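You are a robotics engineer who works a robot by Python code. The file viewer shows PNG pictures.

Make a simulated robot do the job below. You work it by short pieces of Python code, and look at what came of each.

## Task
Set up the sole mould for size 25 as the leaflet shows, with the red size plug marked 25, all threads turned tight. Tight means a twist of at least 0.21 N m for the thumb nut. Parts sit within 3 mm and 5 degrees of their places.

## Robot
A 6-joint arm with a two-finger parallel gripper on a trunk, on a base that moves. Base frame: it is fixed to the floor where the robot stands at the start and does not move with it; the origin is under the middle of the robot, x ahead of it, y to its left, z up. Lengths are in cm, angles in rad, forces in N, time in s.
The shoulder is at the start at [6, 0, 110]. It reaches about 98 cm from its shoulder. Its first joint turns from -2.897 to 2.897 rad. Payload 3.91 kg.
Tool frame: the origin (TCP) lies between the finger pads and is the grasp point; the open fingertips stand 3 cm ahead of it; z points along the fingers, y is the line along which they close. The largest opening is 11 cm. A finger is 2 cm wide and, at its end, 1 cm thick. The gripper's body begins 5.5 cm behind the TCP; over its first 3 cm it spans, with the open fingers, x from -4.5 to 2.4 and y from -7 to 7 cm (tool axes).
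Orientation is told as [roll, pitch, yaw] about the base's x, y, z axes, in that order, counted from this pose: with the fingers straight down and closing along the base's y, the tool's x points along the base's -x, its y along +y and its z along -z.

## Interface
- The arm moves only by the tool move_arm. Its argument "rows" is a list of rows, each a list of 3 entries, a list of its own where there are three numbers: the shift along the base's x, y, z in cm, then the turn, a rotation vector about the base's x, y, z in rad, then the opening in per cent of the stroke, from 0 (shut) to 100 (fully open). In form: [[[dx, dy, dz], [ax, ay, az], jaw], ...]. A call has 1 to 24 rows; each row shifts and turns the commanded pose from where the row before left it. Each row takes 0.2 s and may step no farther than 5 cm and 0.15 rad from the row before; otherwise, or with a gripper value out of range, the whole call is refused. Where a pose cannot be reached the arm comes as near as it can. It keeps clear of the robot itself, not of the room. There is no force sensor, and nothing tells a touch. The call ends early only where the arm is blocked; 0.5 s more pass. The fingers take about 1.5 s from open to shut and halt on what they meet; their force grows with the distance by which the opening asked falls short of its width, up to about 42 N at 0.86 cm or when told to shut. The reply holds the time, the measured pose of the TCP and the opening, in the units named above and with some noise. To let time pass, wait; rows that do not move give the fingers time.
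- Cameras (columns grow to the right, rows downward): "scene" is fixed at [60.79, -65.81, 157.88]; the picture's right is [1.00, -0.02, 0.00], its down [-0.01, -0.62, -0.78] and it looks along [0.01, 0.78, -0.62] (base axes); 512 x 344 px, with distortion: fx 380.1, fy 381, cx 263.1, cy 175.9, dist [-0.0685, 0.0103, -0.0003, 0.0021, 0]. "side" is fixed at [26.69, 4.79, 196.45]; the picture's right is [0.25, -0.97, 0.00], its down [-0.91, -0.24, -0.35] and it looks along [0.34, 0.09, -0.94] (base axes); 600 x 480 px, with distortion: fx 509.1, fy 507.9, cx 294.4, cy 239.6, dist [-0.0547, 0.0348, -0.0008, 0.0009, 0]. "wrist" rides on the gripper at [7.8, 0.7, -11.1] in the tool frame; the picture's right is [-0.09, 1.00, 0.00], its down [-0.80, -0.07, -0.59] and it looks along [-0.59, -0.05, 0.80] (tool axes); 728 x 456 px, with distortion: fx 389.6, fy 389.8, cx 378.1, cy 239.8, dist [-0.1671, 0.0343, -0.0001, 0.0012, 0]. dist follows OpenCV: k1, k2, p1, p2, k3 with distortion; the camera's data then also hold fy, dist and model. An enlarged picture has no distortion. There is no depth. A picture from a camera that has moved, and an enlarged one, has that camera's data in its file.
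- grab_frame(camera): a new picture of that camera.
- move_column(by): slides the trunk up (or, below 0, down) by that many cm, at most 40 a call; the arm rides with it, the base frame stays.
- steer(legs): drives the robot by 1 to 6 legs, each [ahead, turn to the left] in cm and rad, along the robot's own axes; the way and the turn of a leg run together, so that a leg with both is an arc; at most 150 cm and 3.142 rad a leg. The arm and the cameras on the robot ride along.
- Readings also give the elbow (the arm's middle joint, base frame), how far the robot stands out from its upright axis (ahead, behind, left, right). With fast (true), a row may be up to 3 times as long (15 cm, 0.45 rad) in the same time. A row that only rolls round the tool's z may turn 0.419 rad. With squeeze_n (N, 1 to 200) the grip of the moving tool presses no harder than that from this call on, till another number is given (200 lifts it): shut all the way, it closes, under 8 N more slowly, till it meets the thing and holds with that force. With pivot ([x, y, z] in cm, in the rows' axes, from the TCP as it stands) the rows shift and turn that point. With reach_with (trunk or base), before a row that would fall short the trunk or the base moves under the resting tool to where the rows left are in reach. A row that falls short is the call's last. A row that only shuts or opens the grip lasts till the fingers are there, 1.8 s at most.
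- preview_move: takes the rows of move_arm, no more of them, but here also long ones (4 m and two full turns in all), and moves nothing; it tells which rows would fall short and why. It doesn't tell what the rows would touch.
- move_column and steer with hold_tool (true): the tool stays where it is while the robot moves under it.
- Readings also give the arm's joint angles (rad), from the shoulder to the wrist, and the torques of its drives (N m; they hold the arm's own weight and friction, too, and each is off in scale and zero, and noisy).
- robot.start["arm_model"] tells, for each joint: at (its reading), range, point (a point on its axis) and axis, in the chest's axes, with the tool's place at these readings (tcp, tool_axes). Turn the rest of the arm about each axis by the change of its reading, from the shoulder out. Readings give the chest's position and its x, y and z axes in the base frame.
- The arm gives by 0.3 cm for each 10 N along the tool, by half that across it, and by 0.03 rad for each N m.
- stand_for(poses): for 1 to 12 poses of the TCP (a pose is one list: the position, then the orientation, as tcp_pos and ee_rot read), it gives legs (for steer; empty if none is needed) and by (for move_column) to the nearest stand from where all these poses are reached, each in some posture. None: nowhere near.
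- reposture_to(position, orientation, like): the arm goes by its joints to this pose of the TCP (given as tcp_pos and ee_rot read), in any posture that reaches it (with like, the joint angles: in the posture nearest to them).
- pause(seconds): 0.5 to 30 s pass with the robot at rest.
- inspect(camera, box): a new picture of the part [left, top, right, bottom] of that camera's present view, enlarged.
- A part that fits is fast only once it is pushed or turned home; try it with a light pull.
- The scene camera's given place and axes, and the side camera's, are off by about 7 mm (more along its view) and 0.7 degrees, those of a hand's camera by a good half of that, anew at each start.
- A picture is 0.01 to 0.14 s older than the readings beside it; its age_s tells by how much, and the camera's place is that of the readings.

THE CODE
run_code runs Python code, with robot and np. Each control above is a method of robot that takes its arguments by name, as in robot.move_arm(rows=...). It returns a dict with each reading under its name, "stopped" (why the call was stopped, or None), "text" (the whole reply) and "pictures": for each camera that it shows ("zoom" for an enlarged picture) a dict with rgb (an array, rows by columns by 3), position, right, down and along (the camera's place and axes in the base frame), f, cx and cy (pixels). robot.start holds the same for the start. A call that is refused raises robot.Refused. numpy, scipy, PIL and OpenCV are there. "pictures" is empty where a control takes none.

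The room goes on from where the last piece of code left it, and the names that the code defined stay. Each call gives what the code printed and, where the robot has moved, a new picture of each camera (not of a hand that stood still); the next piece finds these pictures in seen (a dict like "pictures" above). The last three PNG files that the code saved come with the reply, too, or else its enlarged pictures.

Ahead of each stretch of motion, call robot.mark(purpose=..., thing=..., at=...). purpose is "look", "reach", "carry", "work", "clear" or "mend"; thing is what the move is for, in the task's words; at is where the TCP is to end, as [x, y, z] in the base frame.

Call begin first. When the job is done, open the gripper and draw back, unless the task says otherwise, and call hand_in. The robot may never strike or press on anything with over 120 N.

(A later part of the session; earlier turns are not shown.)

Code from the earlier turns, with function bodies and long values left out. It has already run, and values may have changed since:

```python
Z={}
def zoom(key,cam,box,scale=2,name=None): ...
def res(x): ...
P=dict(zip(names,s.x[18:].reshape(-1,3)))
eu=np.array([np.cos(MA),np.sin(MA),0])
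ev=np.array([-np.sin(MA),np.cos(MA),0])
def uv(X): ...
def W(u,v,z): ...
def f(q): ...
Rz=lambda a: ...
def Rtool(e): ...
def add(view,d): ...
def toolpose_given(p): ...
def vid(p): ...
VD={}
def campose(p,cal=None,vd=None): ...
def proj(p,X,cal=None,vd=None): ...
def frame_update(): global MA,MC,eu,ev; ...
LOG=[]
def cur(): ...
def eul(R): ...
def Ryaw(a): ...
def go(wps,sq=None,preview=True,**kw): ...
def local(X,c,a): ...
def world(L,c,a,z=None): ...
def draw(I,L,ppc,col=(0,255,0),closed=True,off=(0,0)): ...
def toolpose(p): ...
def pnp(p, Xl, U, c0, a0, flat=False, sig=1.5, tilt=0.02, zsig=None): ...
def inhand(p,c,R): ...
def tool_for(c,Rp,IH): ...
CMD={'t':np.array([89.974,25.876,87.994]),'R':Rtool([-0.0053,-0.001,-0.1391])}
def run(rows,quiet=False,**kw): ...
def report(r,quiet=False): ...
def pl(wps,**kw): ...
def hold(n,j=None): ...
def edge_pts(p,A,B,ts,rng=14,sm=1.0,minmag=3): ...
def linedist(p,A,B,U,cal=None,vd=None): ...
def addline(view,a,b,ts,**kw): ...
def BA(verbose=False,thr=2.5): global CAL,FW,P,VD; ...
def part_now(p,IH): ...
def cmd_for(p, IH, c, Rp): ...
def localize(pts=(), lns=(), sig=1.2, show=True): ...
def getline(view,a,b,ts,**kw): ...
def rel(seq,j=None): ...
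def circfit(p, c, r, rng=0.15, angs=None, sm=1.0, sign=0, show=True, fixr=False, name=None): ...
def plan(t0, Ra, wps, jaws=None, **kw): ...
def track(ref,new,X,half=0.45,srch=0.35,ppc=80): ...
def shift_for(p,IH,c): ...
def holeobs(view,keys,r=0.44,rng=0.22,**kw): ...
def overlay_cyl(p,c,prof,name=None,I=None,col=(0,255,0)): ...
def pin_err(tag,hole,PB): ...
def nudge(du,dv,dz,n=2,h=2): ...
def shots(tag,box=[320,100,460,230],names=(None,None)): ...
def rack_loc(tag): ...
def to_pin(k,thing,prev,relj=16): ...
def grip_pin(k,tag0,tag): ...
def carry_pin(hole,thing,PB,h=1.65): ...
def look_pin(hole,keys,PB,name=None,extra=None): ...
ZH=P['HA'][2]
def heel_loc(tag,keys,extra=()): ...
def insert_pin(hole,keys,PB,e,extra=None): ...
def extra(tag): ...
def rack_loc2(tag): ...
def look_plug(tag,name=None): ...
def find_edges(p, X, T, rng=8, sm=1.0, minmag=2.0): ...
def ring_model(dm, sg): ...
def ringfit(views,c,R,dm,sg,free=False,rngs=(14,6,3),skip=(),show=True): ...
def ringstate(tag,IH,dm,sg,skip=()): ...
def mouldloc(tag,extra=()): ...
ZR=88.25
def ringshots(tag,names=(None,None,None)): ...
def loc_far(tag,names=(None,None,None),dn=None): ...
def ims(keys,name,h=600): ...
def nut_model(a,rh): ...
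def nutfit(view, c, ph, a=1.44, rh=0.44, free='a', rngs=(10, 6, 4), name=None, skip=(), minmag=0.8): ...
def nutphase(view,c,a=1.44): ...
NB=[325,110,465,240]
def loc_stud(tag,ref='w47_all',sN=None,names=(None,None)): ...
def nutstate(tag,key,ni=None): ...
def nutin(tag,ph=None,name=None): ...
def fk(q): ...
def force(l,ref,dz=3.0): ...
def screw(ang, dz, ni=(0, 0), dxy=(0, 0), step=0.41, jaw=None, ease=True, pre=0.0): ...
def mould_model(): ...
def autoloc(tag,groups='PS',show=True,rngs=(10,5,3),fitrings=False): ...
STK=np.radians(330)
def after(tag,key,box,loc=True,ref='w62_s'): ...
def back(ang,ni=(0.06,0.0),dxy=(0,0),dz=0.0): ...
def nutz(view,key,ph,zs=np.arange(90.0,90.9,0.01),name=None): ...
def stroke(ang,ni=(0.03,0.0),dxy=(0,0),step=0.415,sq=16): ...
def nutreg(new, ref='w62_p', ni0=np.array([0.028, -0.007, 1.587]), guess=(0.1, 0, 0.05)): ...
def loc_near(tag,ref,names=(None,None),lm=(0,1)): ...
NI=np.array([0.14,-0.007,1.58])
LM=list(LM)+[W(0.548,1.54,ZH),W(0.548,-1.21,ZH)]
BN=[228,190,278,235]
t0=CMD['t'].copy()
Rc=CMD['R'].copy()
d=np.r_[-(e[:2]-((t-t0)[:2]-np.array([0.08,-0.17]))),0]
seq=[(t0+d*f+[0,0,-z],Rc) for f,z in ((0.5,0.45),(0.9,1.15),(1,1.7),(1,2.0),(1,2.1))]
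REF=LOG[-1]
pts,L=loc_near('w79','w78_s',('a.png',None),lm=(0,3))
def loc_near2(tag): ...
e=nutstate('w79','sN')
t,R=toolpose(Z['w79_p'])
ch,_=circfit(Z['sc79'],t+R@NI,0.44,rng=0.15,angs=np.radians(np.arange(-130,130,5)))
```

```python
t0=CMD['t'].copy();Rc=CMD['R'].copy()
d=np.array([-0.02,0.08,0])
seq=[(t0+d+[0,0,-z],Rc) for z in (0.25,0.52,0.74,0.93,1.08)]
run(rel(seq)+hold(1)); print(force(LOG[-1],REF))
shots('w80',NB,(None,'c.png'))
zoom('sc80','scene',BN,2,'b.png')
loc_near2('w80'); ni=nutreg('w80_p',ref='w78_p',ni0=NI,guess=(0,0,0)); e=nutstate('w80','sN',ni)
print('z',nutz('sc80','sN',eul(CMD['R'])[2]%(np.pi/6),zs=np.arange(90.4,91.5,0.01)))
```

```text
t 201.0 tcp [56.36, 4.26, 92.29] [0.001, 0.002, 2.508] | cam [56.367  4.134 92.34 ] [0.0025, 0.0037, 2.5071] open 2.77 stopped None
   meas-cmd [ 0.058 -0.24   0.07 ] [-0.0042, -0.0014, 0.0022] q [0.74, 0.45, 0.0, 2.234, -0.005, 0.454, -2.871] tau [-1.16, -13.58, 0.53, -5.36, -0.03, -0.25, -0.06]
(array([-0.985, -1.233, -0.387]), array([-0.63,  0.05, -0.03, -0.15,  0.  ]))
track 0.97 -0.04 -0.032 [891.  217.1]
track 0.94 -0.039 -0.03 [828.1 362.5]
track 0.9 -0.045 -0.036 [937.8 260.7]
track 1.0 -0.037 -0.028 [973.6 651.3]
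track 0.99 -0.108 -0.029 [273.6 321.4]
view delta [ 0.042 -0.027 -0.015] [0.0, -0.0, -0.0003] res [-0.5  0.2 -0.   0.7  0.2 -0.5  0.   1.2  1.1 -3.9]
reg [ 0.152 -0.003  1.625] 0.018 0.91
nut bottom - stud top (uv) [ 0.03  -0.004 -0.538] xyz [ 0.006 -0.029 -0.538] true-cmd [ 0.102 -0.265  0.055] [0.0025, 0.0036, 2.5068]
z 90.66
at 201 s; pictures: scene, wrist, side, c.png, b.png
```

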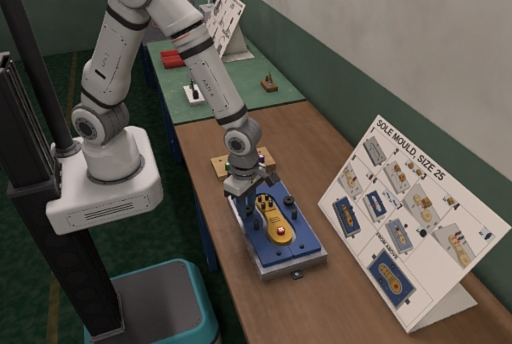

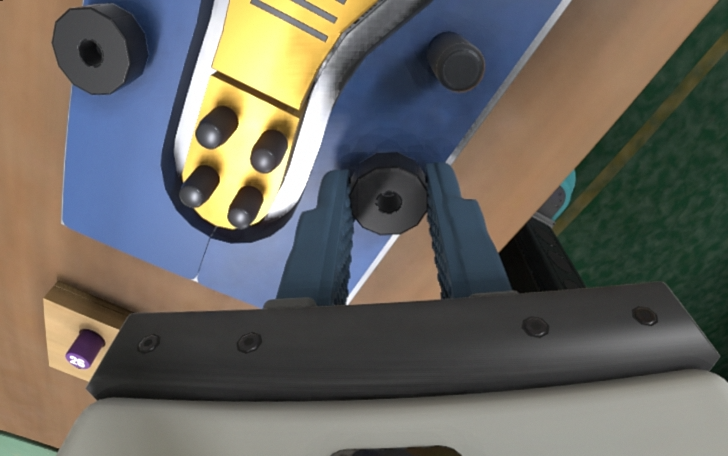

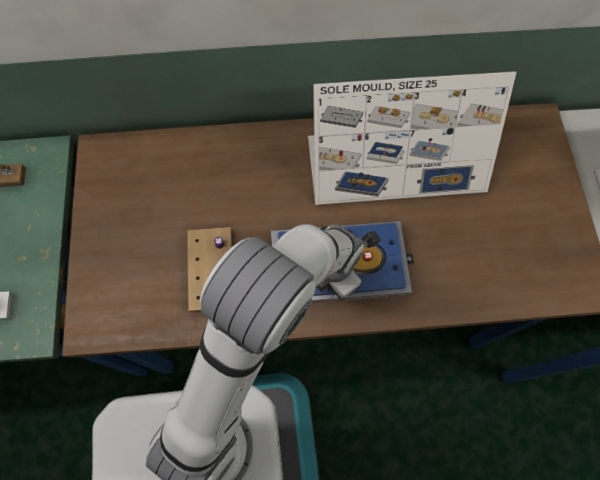

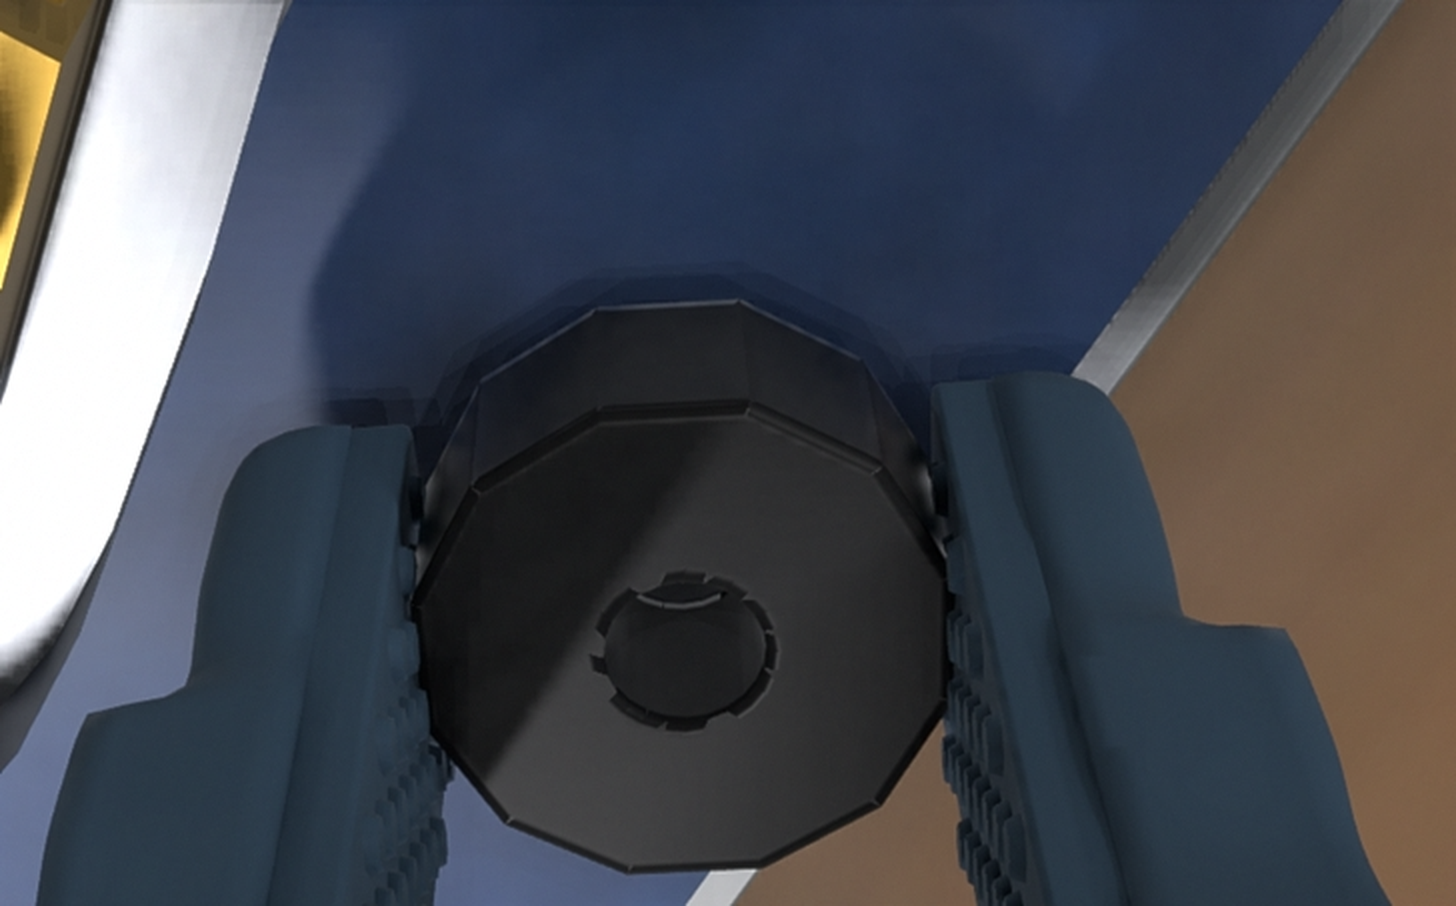

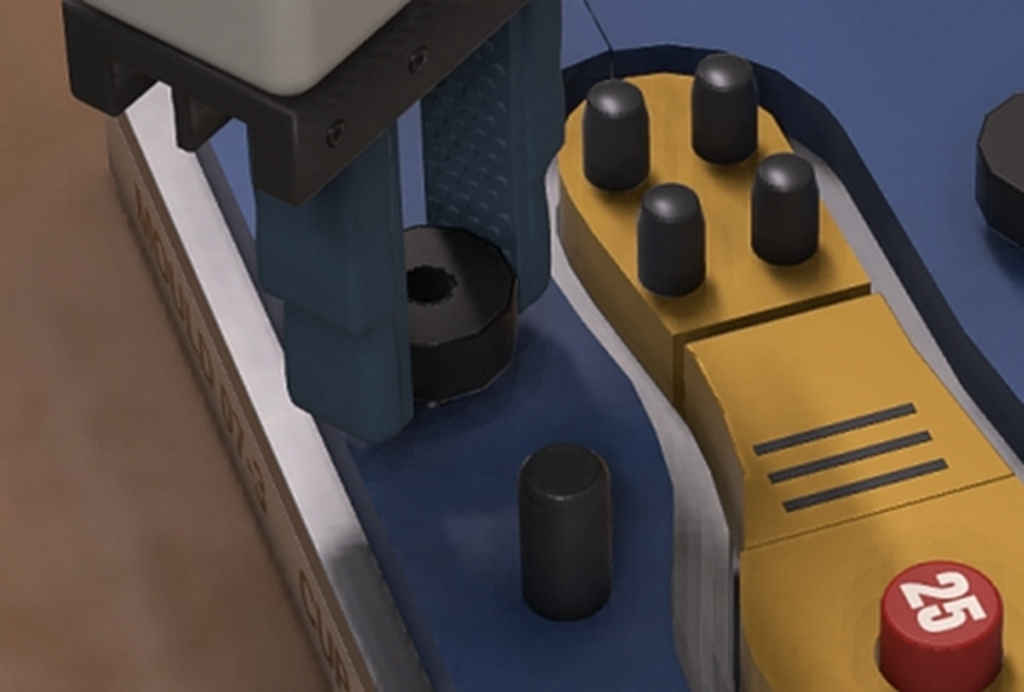

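```python
robot.mark(purpose='work',thing='second thumb nut',at=np.r_[P['sN'][:2],91.8].round(2).tolist())
run(screw(-STK,0.115,(0.13,0),(0.02,-0.04),step=0.415,jaw=0,pre=0.07),squeeze_n=16); print(force(LOG[-1],REF))
shots('w81',NB); ni=nutin('w81')
Rend=Rz(STK)@CMD['R']
back(STK,ni=(0.13,0),dxy=(Rend@[0.08,0,0])[:2],dz=-0.05)
shots('w82',NB,(None,'c.png')); zoom('sc82','scene',BN,2,'b.png')
loc_near2('w82'); ni=nutin('w82'); e=nutstate('w82','sN',ni)
print('z',nutz('sc82','sN',eul(CMD['R'])[2]%(np.pi/6)))
```

```text
t 204.4 tcp [56.52, 4.13, 92.19] [0.001, -0.003, 3.032] | cam [56.459  3.959 92.21 ] [0.0021, -0.0002, 3.0303] open 2.73 stopped None
   meas-cmd [ 0.155 -0.313  0.125] [-0.0021, 0.0004, 0.0018] q [0.742, 0.457, 0.0, 2.229, -0.005, 0.459, 2.885] tau [-1.66, -12.05, 0.54, -3.59, 0.14, -0.14, -0.11]
(array([-0.839, -2.808,  4.452]), array([-0.55, -0.54,  0.4 , -0.14, -0.05]))
nut [56.598  3.946 90.679] uv [-2.913 -5.762] flat 17.89 a 1.443 rh 0.426 n 67 med res 0.36
nut in tool [ 0.14  -0.006  1.531] rel yaw deg -5.74
t 208.5 tcp [56.47, 4.3, 91.96] [0.003, -0.004, 2.508] | cam [56.465  4.309 91.955] [0.0039, -0.0022, 2.5091] open 3.71 stopped None
   meas-cmd [ 0.072  0.022 -0.18 ] [-0.0019, 0.0041, 0.0041] q [0.737, 0.461, 0.0, 2.229, -0.003, 0.456, -2.869] tau [-0.64, -13.9, 0.29, -4.61, -0.07, -0.1, -0.12]
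track 0.96 -0.111 -0.03 [918.4 226.6]
track 0.96 -0.108 -0.029 [853.3 375.1]
track 0.88 -0.106 -0.004 [957.4 268.4]
track 1.0 -0.054 -0.072 [979.5 669.3]
track 0.99 -0.134 -0.061 [277. 327.]
view delta [ 0.058 -0.101  0.059] [-0.0002, -0.0003, -0.0022] res [ 0.   0.1  0.5  0.4  0.4  0.1 -1.5  0.5  0.1 -2.6]
nut [56.59   3.973 90.647] uv [-2.941 -5.761] flat 17.64 a 1.443 rh 0.492 n 66 med res 0.43
nut in tool [0.191 0.162 1.365] rel yaw deg -6.0
nut bottom - stud top (uv) [ 0.08   0.024 -0.591] xyz [ 0.05  -0.068 -0.591] true-cmd [ 0.145 -0.068 -0.124] [0.0039, -0.0019, 2.5069]
z 90.54
at 208 s; pictures: scene, wrist, side, c.png, b.png
```

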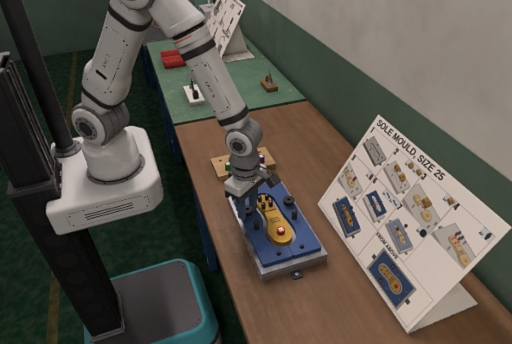

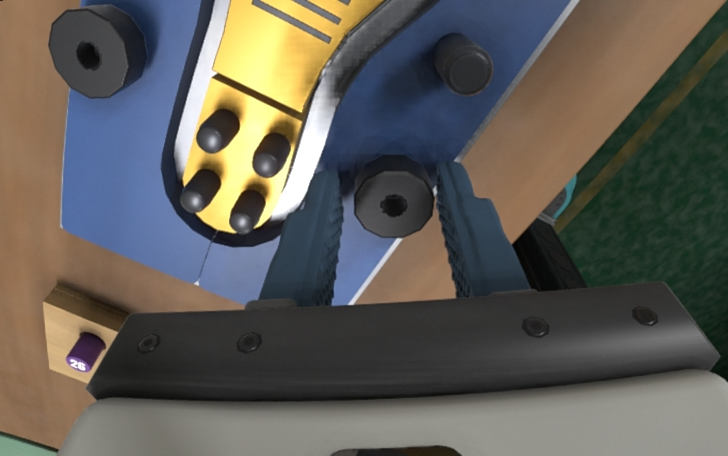

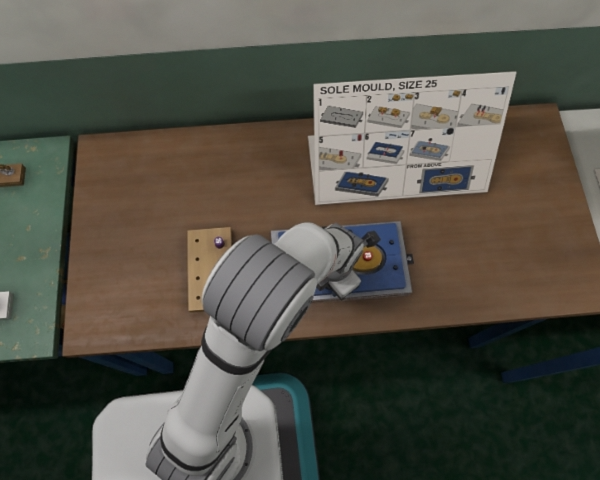

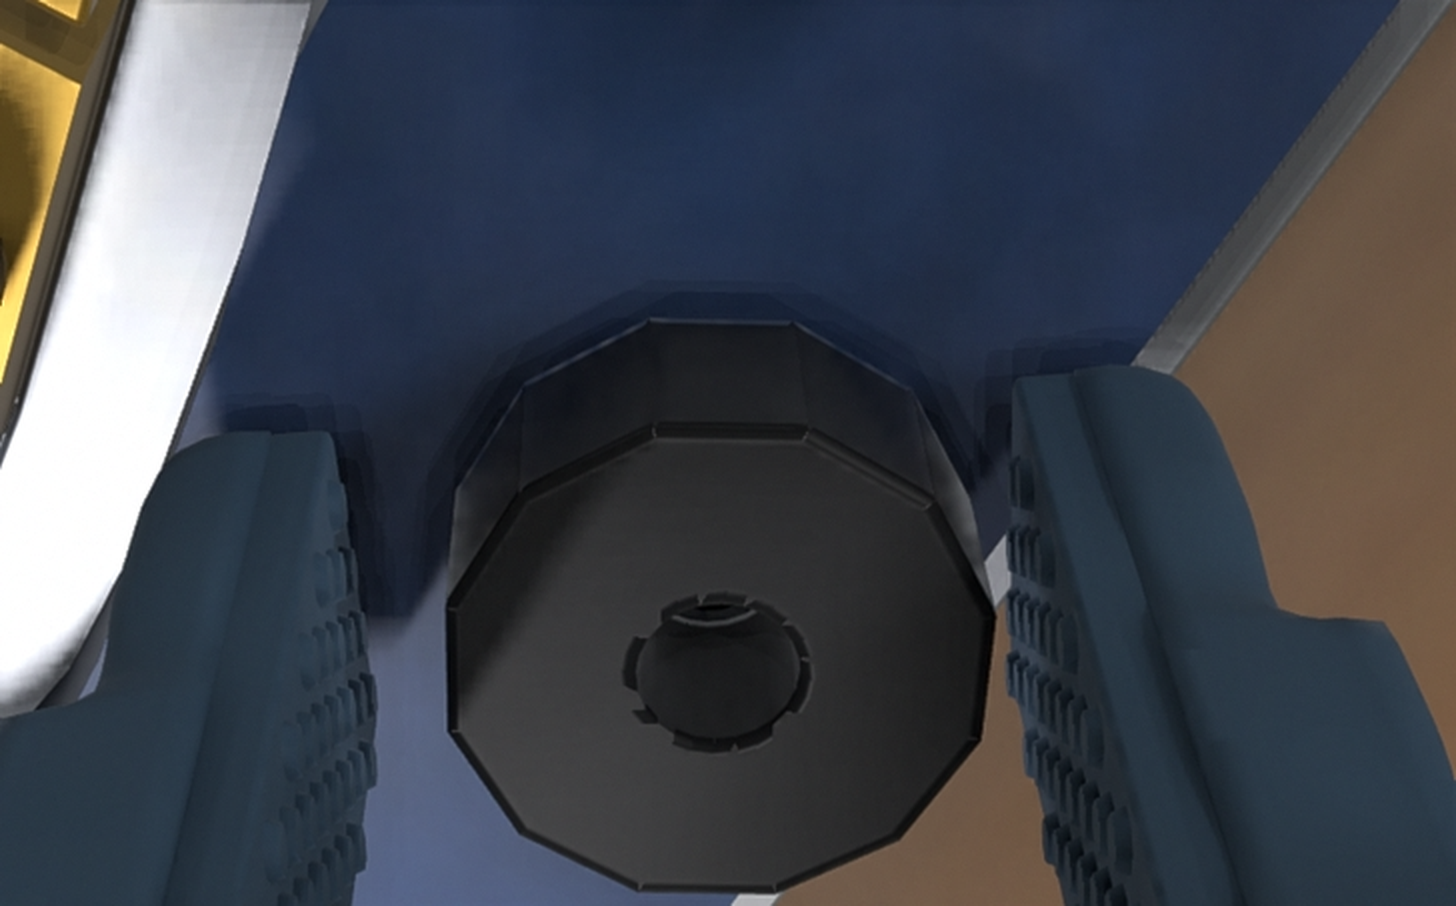

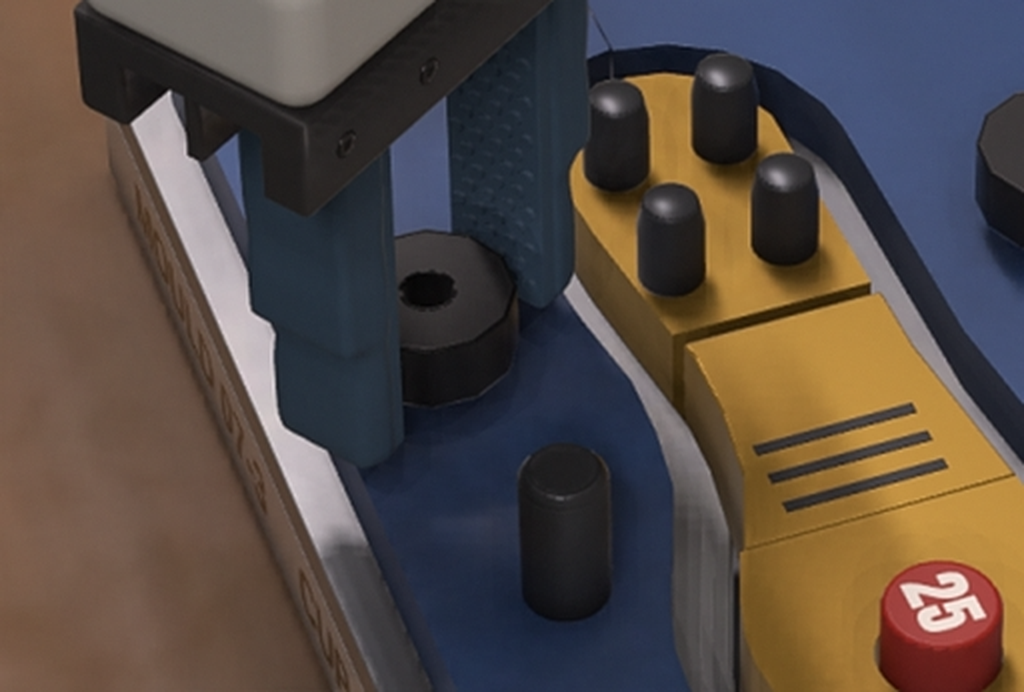

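```python
t0=CMD['t'].copy();Rc=CMD['R'].copy()
run(rel([(t0+Rc@[0.09,0.12,-0.1],Rz(-np.radians(6))@Rc)])+[[[0,0,0],[0,0,0],0]],squeeze_n=16)
tq=stroke(STK-np.radians(6),ni=(0.05,0)); shots('w83',NB); nutin('w83')
def cycle(tag):
    back(STK,ni=(0.05,0),dz=-0.02)
    shots(tag,NB); zoom('sc'+tag[1:],'scene',BN,2); 
    t,R=toolpose(Z[tag+'_p']); n=nutfit(tag+'_p',t+R@[0.08,0,1.55],eul(R)[2],a=1.443,rh=0.49,free='z',rngs=(20,12,8,6,4))
    ni=R.T@(n[0]-t); ry=(np.degrees(n[1]-eul(R)[2])+15)%30-15
    print('nut in tool',ni.round(3),'rel yaw',round(ry,1),'z',nutz('sc'+tag[1:],'sN',n[1]%(np.pi/6))); return ni,ry
ni,ry=cycle('w84')
if abs(ry)<3 and abs(ni[1])<0.1 and abs(ni[0]-0.08)<0.13:
    run([[[0,0,0],[0,0,0],0]],squeeze_n=16)
    tq=stroke(STK,ni=(0.05,0)); shots('w85',NB); nutin('w85')
    ni,ry=cycle('w86')
zoom('tmp','wrist',[200,80,580,300],2,'a.png'); zoom('tmp2','scene',BN,2,'b.png')
```

```text
t 209.5 tcp [56.5, 4.14, 92.22] [-0.001, -0.001, 2.404] | cam [56.434  3.962 92.207] [0.0009, 0.0002, 2.4015] open 2.81 stopped None
   meas-cmd [ 0.04  -0.174 -0.028] [-0.0009, 0.0005, 0.0013] q [0.742, 0.456, 0.0, 2.231, 0.0, 0.457, -2.773] tau [-0.57, -13.98, 0.08, -4.64, 0.01, -0.15, -0.17]
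t 213.0 q7 2.88 F [-0.4 -0.9 -0.2] tau7 -0.1 yaw lag 0.0007 open 2.8
nut [56.429  4.068 90.512] uv [-3.084 -5.881] flat 23.64 a 1.443 rh 0.426 n 69 med res 0.43
nut in tool [ 0.107 -0.01   1.54 ] rel yaw deg 0.08
t 217.2 tcp [56.63, 4.08, 92.03] [0.001, -0.004, 2.515] | cam [56.633  4.111 91.963] [0.0012, -0.0017, 2.5139] open 3.71 stopped None
   meas-cmd [ 0.241 -0.021 -0.18 ] [0.0, 0.0021, 0.0089] q [0.742, 0.463, 0.0, 2.227, 0.0, 0.457, -2.885] tau [-0.19, -14.03, 0.42, -4.63, 0.03, -0.08, -0.13]
nut [56.683  4.05  90.456] uv [-2.984 -5.648] flat 23.84 a 1.443 rh 0.492 n 62 med res 0.44
nut in tool [0.079 0.018 1.506] rel yaw -0.2 z 90.44
t 218.2 tcp [56.42, 4.14, 92.05] [0.002, -0.003, 2.506] | cam [56.51   3.919 92.059] [0.0009, -0.0038, 2.5054] open 2.91 stopped None
   meas-cmd [ 0.119 -0.214 -0.084] [0.0015, 0.0036, 0.0004] q [0.742, 0.461, 0.0, 2.227, 0.0, 0.459, -2.878] tau [-0.78, -14.47, 0.7, -4.51, 0.01, -0.15, -0.17]
t 221.6 q7 2.889 F [-0.4 -2.8  1.3] tau7 -0.02 yaw lag 0.0009 open 2.91
nut [56.622  4.054 90.38 ] uv [-3.008 -5.704] flat 23.84 a 1.443 rh 0.425 n 71 med res 0.41
nut in tool [ 0.09  -0.005  1.552] rel yaw deg 0.27
t 225.6 tcp [56.46, 4.23, 91.89] [0.001, -0.002, 2.511] | cam [56.529  4.189 92.001] [-0.0002, -0.0, 2.5095] open 3.76 stopped None
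   meas-cmd [ 0.138  0.057 -0.047] [0.0002, -0.0001, 0.0046] q [0.74, 0.461, 0.0, 2.231, 0.002, 0.452, -2.882] tau [-0.52, -14.28, 0.22, -4.58, 0.01, -0.06, -0.04]
nut [56.58   4.031 90.401] uv [-2.999 -5.751] flat 23.62 a 1.443 rh 0.494 n 64 med res 0.36
nut in tool [0.134 0.098 1.6  ] rel yaw -0.2 z 90.31
at 226 s; pictures: scene, wrist, side, a.png, b.png
```

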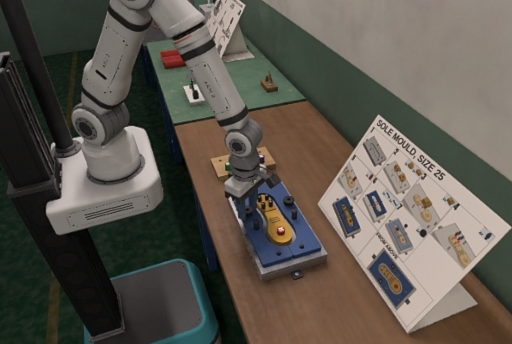

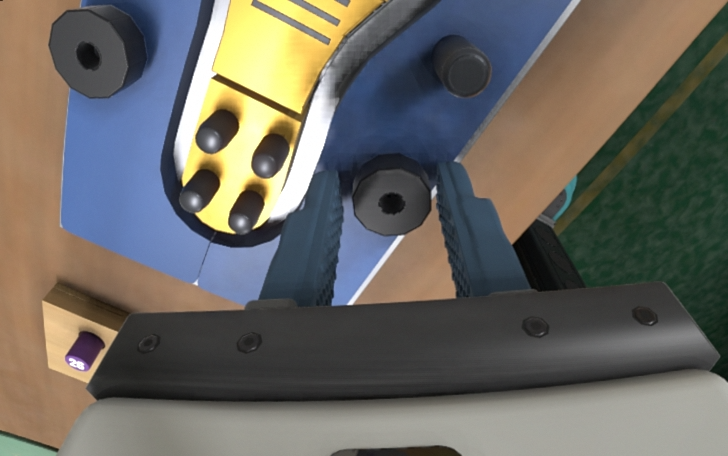

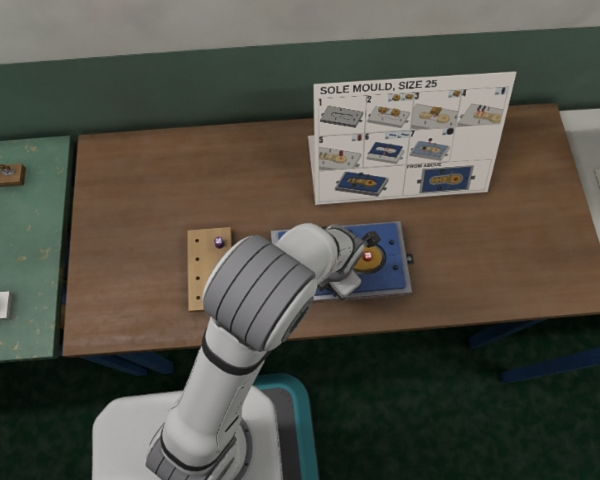

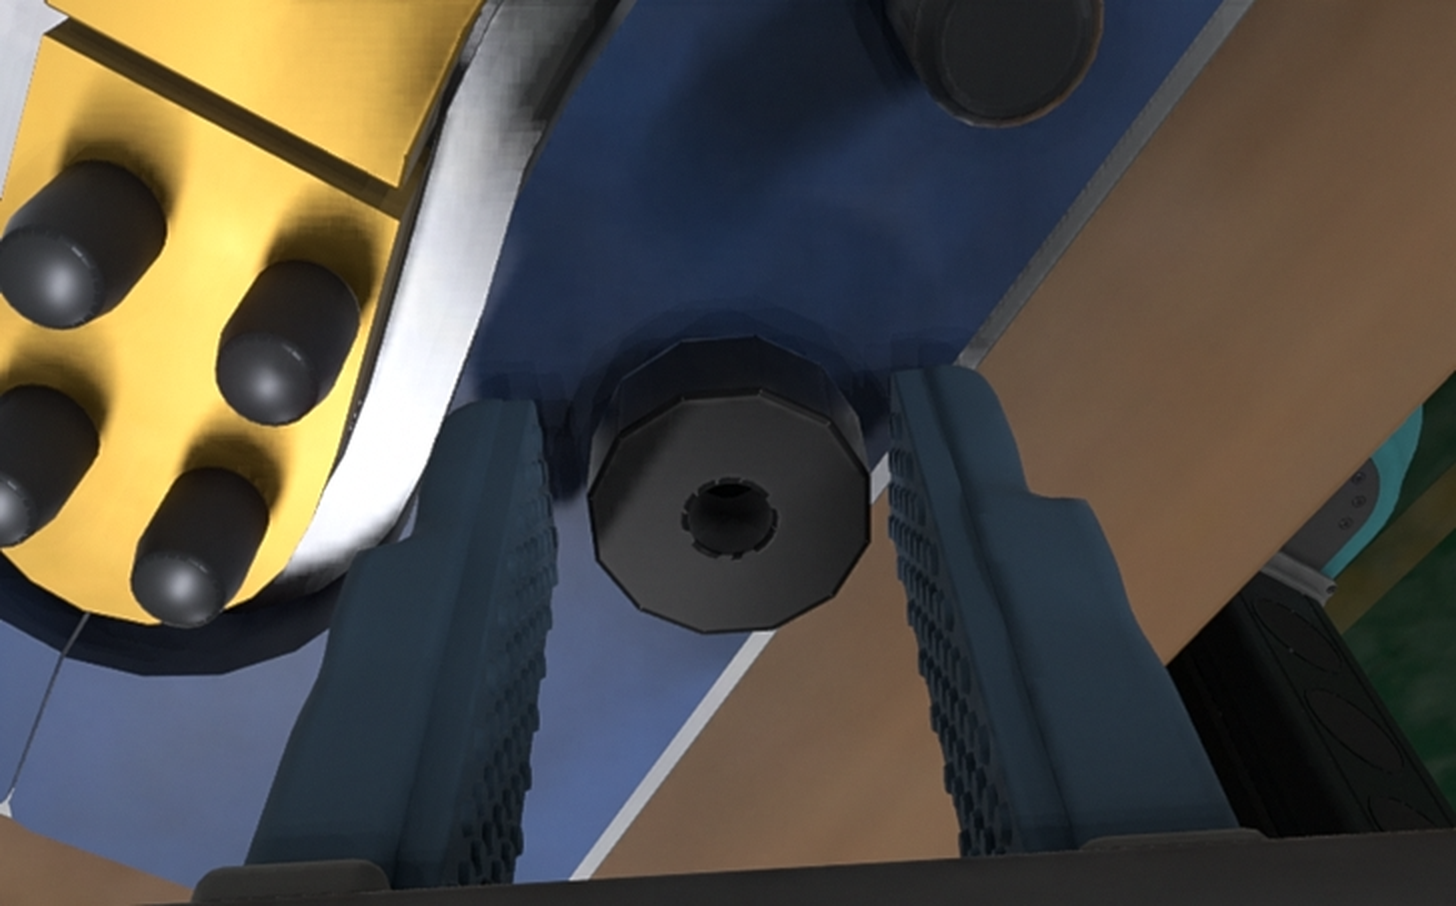

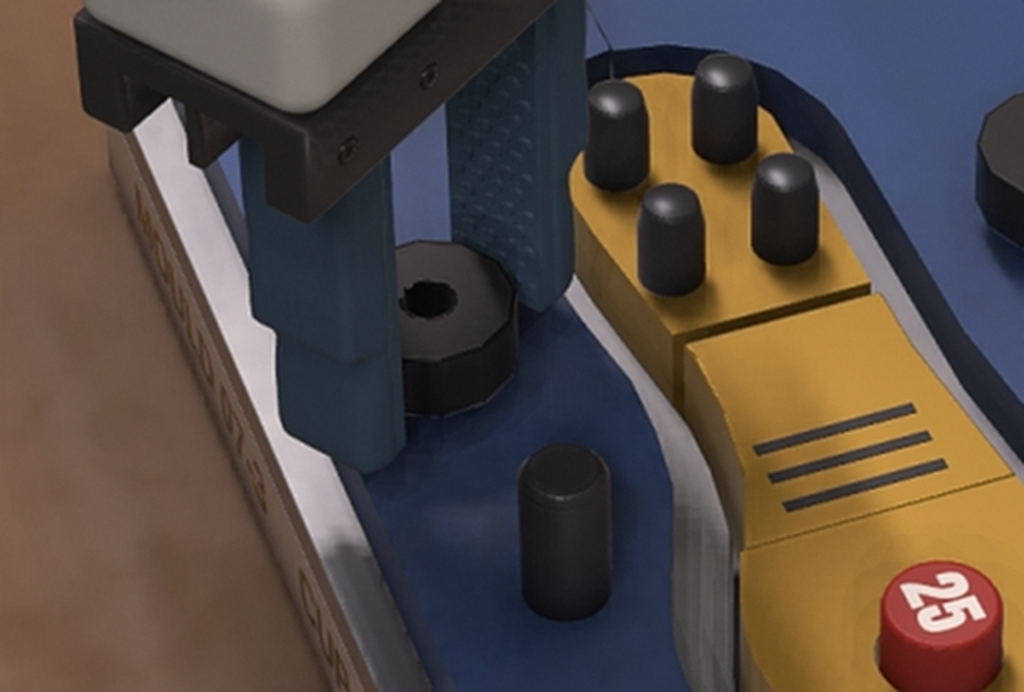

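```python
run([[[0,0,0],[0,0,0],0]],squeeze_n=16)
tq=stroke(STK,ni=(0.05,0),dxy=(0,-0.03)); shots('w87',NB); nutin('w87')
if tq<0.05:
    ni,ry=cycle('w88')
    run([[[0,0,0],[0,0,0],0]],squeeze_n=16)
    done=0
    for a in (1.64,0.41,0.41,0.41,0.41,0.41,0.41,0.41,0.41,0.41):
        tq=stroke(a,ni=(0.05,0)); done+=a
        shots('w89',NB); ni=nutin('w89')
        if tq>0.04 or LOG[-1][7]>2.96: break
    print(done)
zoom('tmp','wrist',[200,80,580,300],2,'a.png'); zoom('tmp2','scene',BN,2,'b.png')
```

```text
t 226.7 tcp [56.29, 4.15, 91.97] [0.003, -0.003, 2.511] | cam [56.37   4.178 91.957] [0.0021, -0.0023, 2.5103] open 2.77 stopped None
   meas-cmd [-0.022  0.046 -0.091] [-0.0004, 0.0031, 0.0054] q [0.742, 0.463, 0.0, 2.231, 0.0, 0.454, -2.88] tau [-0.75, -14.48, 0.26, -5.53, 0.31, -0.57, -0.13]
t 230.1 q7 2.889 F [-3.2 -0.5  0.7] tau7 -0.1 yaw lag -0.0025 open 2.75
nut [56.498  3.988 90.397] uv [-2.986 -5.842] flat 19.52 a 1.443 rh 0.427 n 68 med res 0.4
nut in tool [ 0.187 -0.009  1.542] rel yaw deg -3.86
t 234.2 tcp [56.58, 4.15, 91.73] [0.0, -0.004, 2.511] | cam [56.407  4.132 91.788] [-0.0007, -0.0009, 2.5091] open 3.72 stopped None
   meas-cmd [ 0.016  0.03  -0.165] [0.0011, 0.0003, 0.0041] q [0.742, 0.468, 0.0, 2.227, 0.002, 0.449, -2.883] tau [-0.57, -13.74, 0.16, -5.22, -0.09, -0.03, -0.08]
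nut [56.4    4.085 90.304] uv [-3.11  -5.903] flat 19.25 a 1.443 rh 0.495 n 53 med res 0.43
nut in tool [0.023 0.043 1.484] rel yaw -4.5 z 90.19
t 235.4 tcp [56.55, 4.1, 91.75] [0.0, -0.004, 2.511] | cam [56.377  4.083 91.814] [-0.0003, -0.0017, 2.5092] open 2.87 stopped None
   meas-cmd [-0.015 -0.019 -0.138] [0.0013, 0.0012, 0.0042] q [0.744, 0.468, 0.0, 2.227, 0.002, 0.45, -2.883] tau [0.24, -14.48, -0.09, -4.78, 0.08, -0.16, -0.19]
t 236.8 q7 -1.246 F [-0.2 -1.1  0.1] tau7 -0.17 yaw lag 0.0 open 2.87
nut [56.61   3.985 90.111] uv [-2.946 -5.738] flat 15.69 a 1.443 rh 0.434 n 55 med res 0.46
nut in tool [-0.012 -0.012  1.55 ] rel yaw deg -3.87
t 237.6 q7 -0.834 F [-1.1 -1.3 -2. ] tau7 0.0 yaw lag 0.0044 open 2.87
nut [56.508  3.857 90.218] uv [-2.858 -5.877] flat 22.03 a 1.443 rh 0.42 n 68 med res 0.57
nut in tool [ 0.033 -0.009  1.504] rel yaw deg -4.29
t 238.6 q7 -0.419 F [ 0.1 -4.7 -0.1] tau7 0.13 yaw lag 0.0062 open 2.73
nut [56.579  3.98  90.014] uv [-2.951 -5.769] flat 11.54 a 1.443 rh 0.434 n 69 med res 0.71
nut in tool [ 0.025 -0.011  1.662] rel yaw deg 8.61
2.46
at 239 s; pictures: scene, wrist, side, a.png, b.png
```

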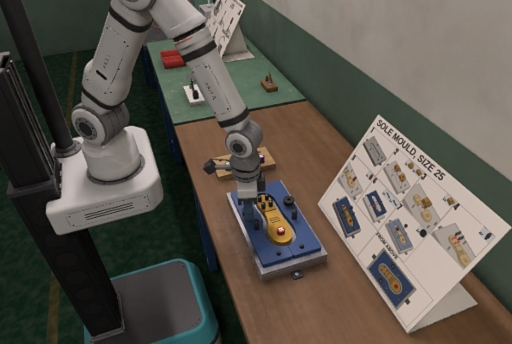

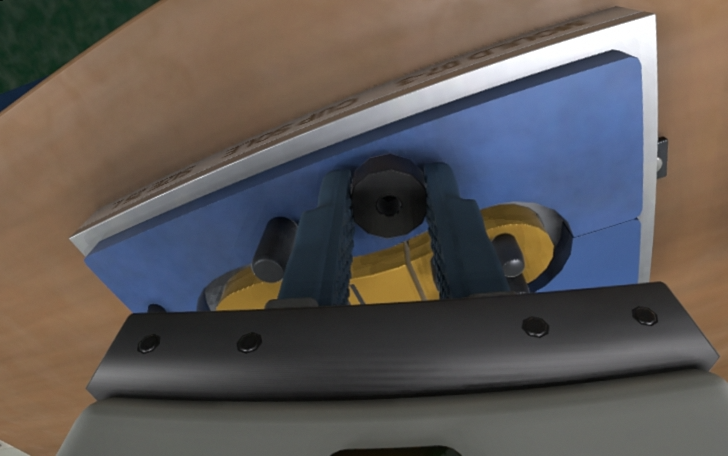

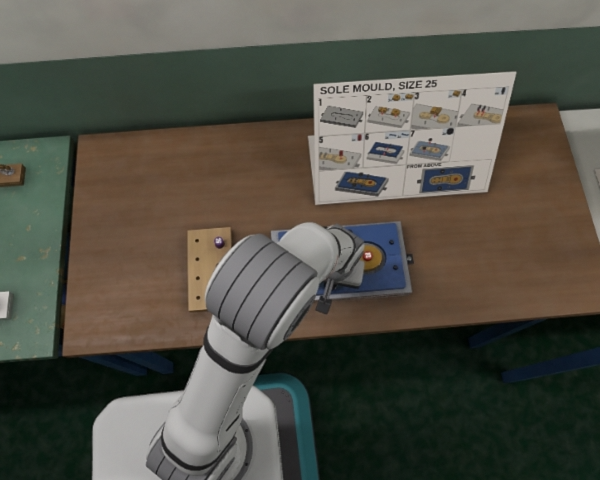

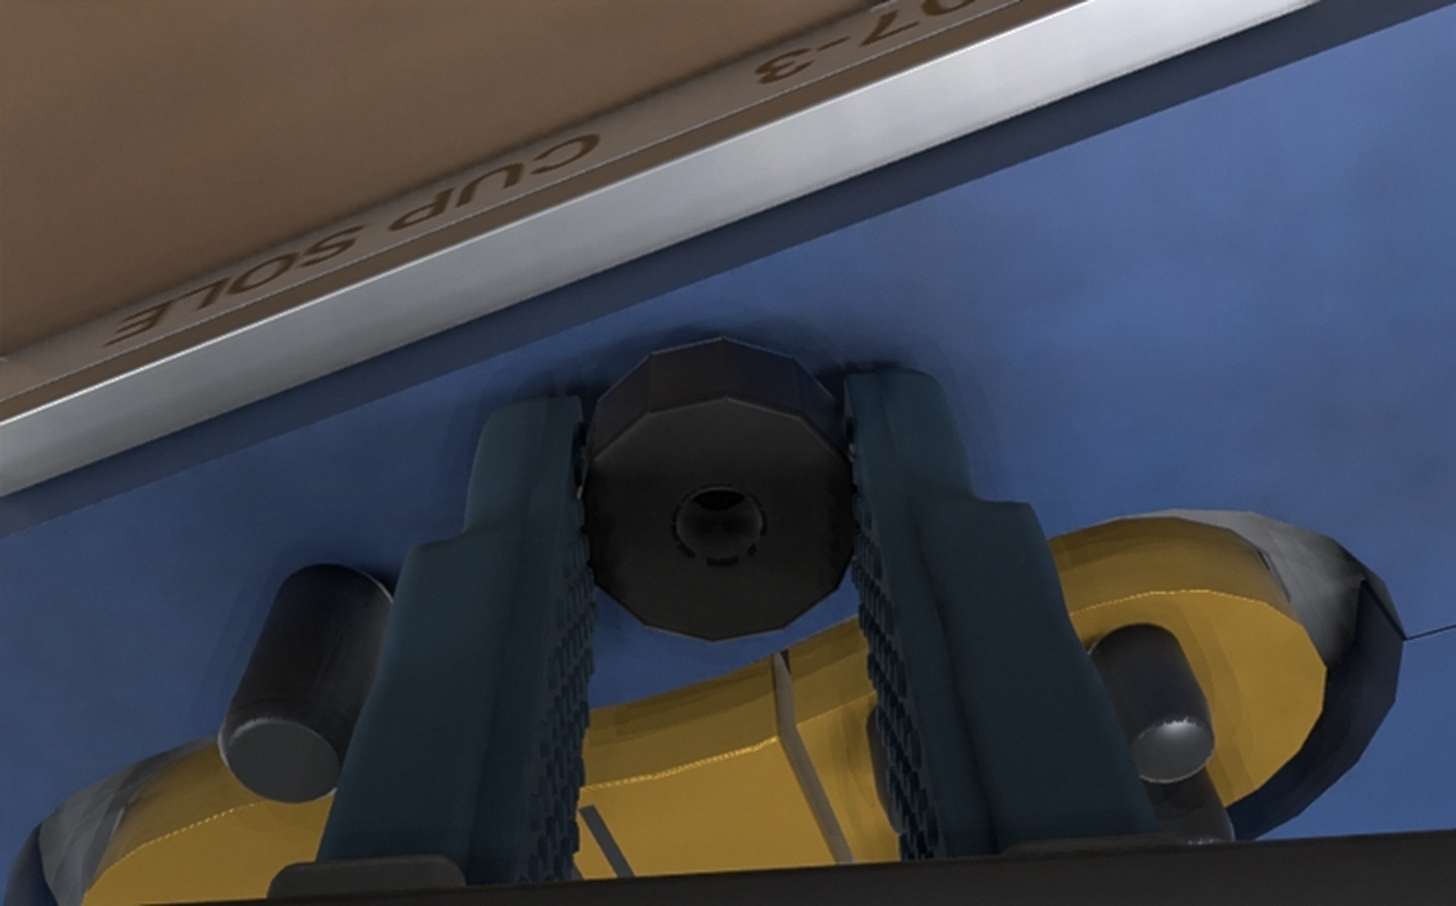

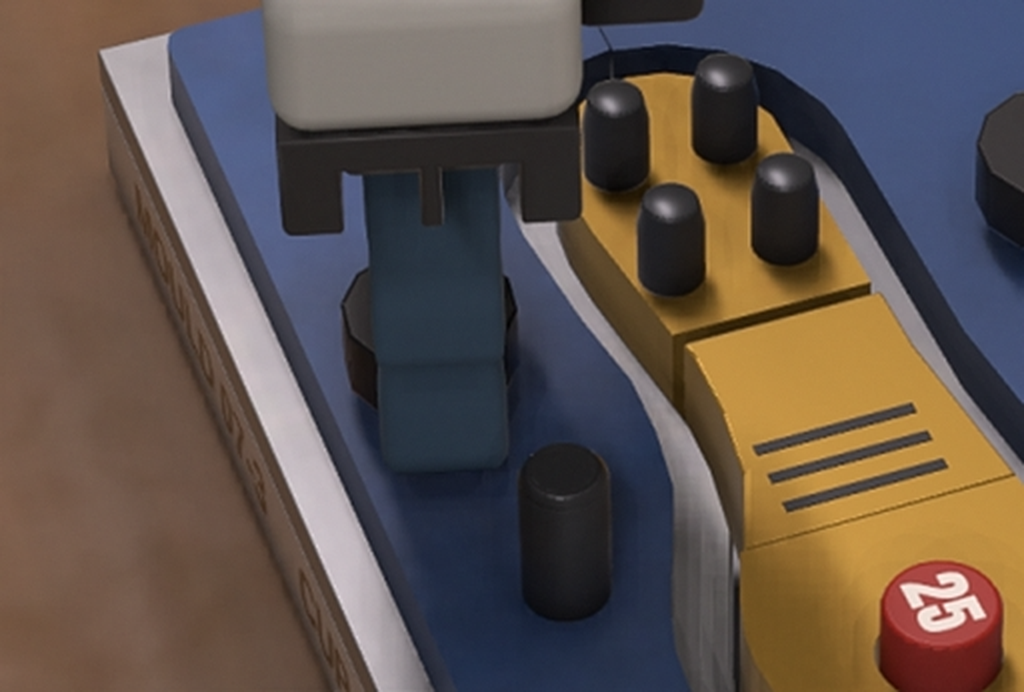

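```python
ry=8.6
for i in range(4):
    tq=stroke(0.09,ni=(0.04,0),sq=30,dxy=(0,-0.02) if i==0 else (0,0))
    shots('w90',NB); 
    t,R=toolpose(Z['w90_p']); ph=nutphase('w90_p',t+R@[0.05,-0.01,1.6]); ni=nutin('w90',ph=ph)
    if tq>0.26: break
zoom('tmp','wrist',[300,130,480,250],2,'a.png')
```

```text
t 239.3 q7 -0.333 F [ 1.  -1.4 -2.8] tau7 0.16 yaw lag 0.0106 open 2.72
nut [56.735  4.051 89.917] uv [-2.967 -5.598] flat 7.3 a 1.443 rh 0.444 n 70 med res 0.77
nut in tool [-0.048 -0.019  1.764] rel yaw deg 9.28
t 239.8 q7 -0.248 F [ 0.  -2.6 -1.7] tau7 0.26 yaw lag 0.0173 open 2.72
nut [56.691  4.045 89.925] uv [-2.976 -5.642] flat 3.3 a 1.443 rh 0.444 n 68 med res 0.81
nut in tool [-0.041 -0.016  1.755] rel yaw deg 10.05
t 240.4 q7 -0.159 F [-0.9 -6.  -2.2] tau7 0.44 yaw lag 0.02 open 2.72
nut [56.82   3.947 89.882] uv [-2.841 -5.552] flat 27.56 a 1.443 rh 0.443 n 65 med res 0.64
nut in tool [-0.045 -0.025  1.787] rel yaw deg 9.31
at 240 s; pictures: scene, wrist, side, a.png
```

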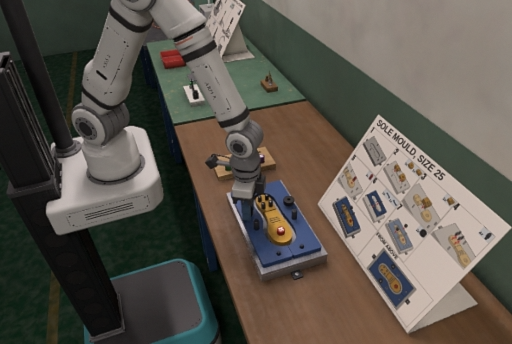

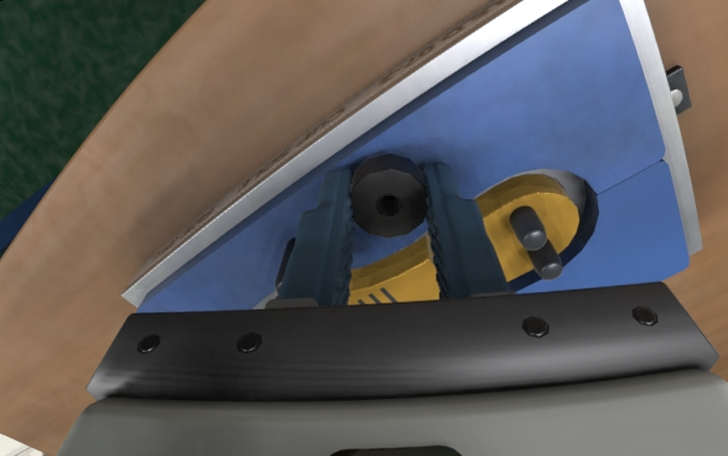

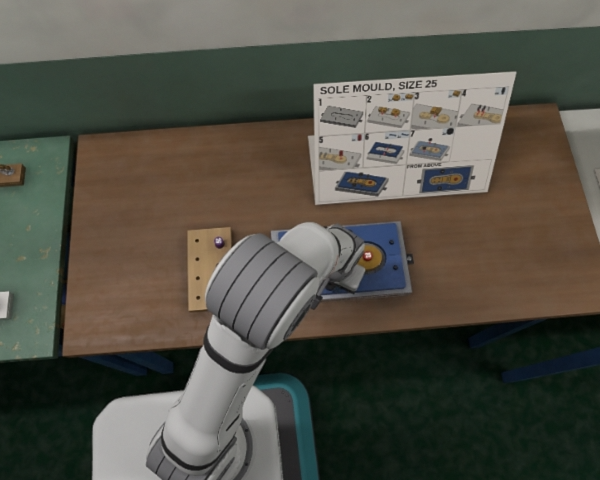

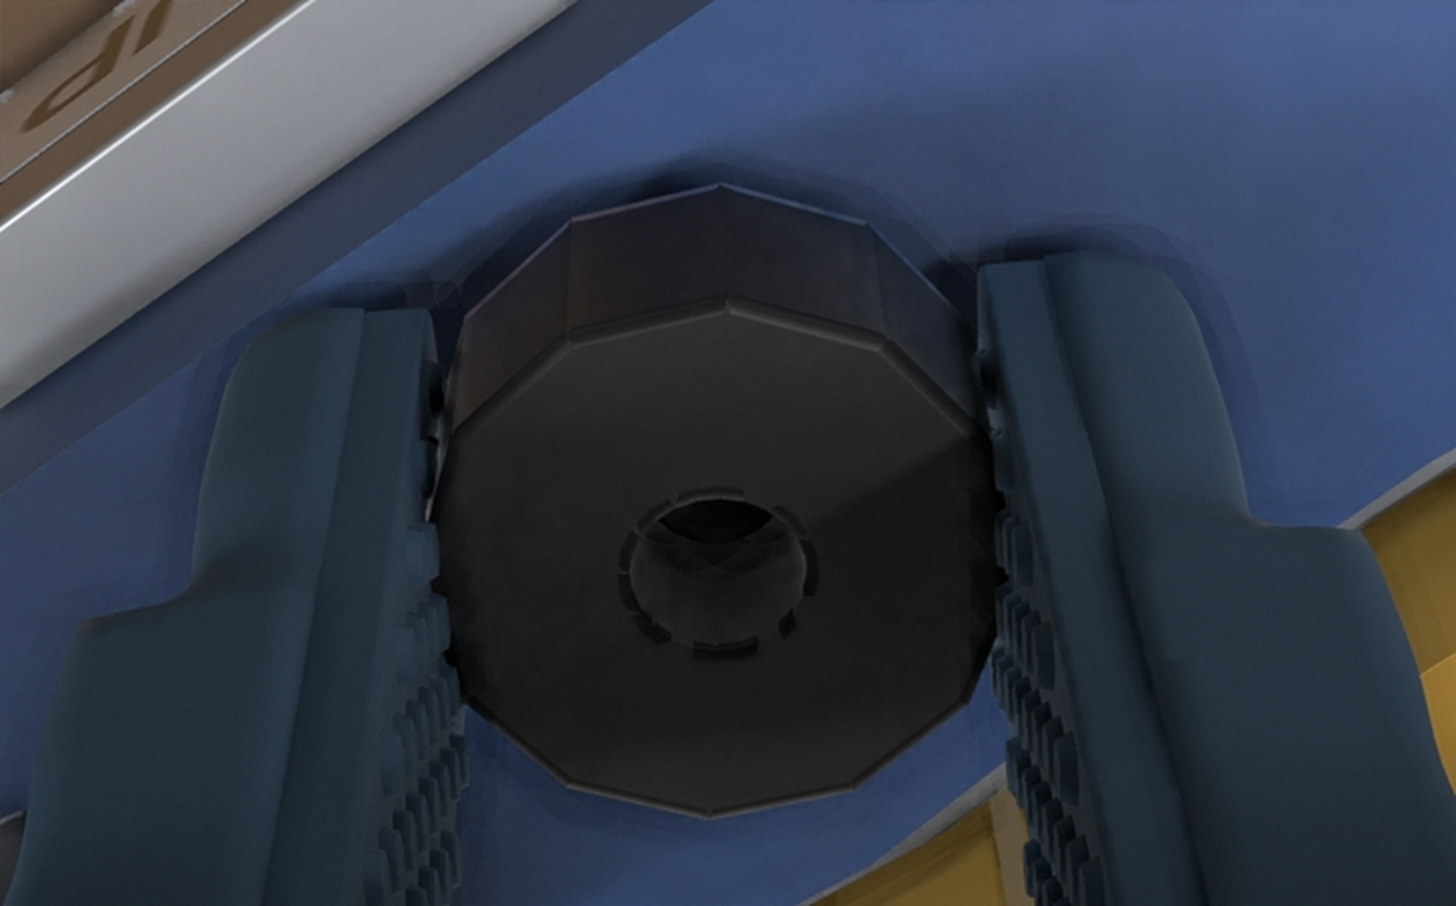

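```python
t0=CMD['t'].copy();Rc=CMD['R'].copy()
end=t0+[0,0,15]-4*ev-6*eu
robot.mark(purpose='clear',thing='second thumb nut',at=end.round(2).tolist())
run([[[0,0,0],[0,0,0],38]],quiet=True)
rows=pl([(t0+[0,0,7],Rc),(end,Rc)],v=3.5,blend=3.0,ramp=2.0,jaws=[(3,100)])
tt=CMD['t'].copy()
for r_ in rows: tt=tt+r_[0]; print(uv(tt).round(1),r_[2],end='; ')
pv=robot.preview_move(rows=rows)['text']; print(pv); assert 'every row' in pv
run(rows+hold(2,100))
zoom('w91','wrist',[60,20,560,300],2,'a.png')
zoom('sc91','scene',[222,172,335,280],2,'b.png')
zoom('sd91','side',[260,210,430,320],1.6,'c.png')
```

```text
[-3.1 -5.8 92.6] 38.0; [-3.1 -5.8 94.8] 38.0; [-3.2 -6.  97.7] 38.0; [ -4.2  -6.6 100.4] 100; [ -5.8  -7.7 102.6] 100; [ -7.4  -8.8 104.7] 100; [ -8.6  -9.6 106.4] 100; [ -9.1  -9.8 106.9] 100; every row is in reach
t 243.2 tcp [50.68, 8.24, 106.85] [-0.001, -0.003, -0.222] | cam [ 50.808   8.292 106.856] [0.0001, -0.0021, -0.2237] open 10.98 stopped None
   meas-cmd [ 0.078 -0.113 -0.041] [-0.0004, -0.0021, 0.0013] q [0.686, 0.014, 0.0, 2.313, 0.002, 0.813, -0.093] tau [-1.12, -7.65, 0.21, -7.25, -0.02, 0.05, -0.09]
at 243 s; pictures: scene, wrist, side, a.png, b.png, c.png
```

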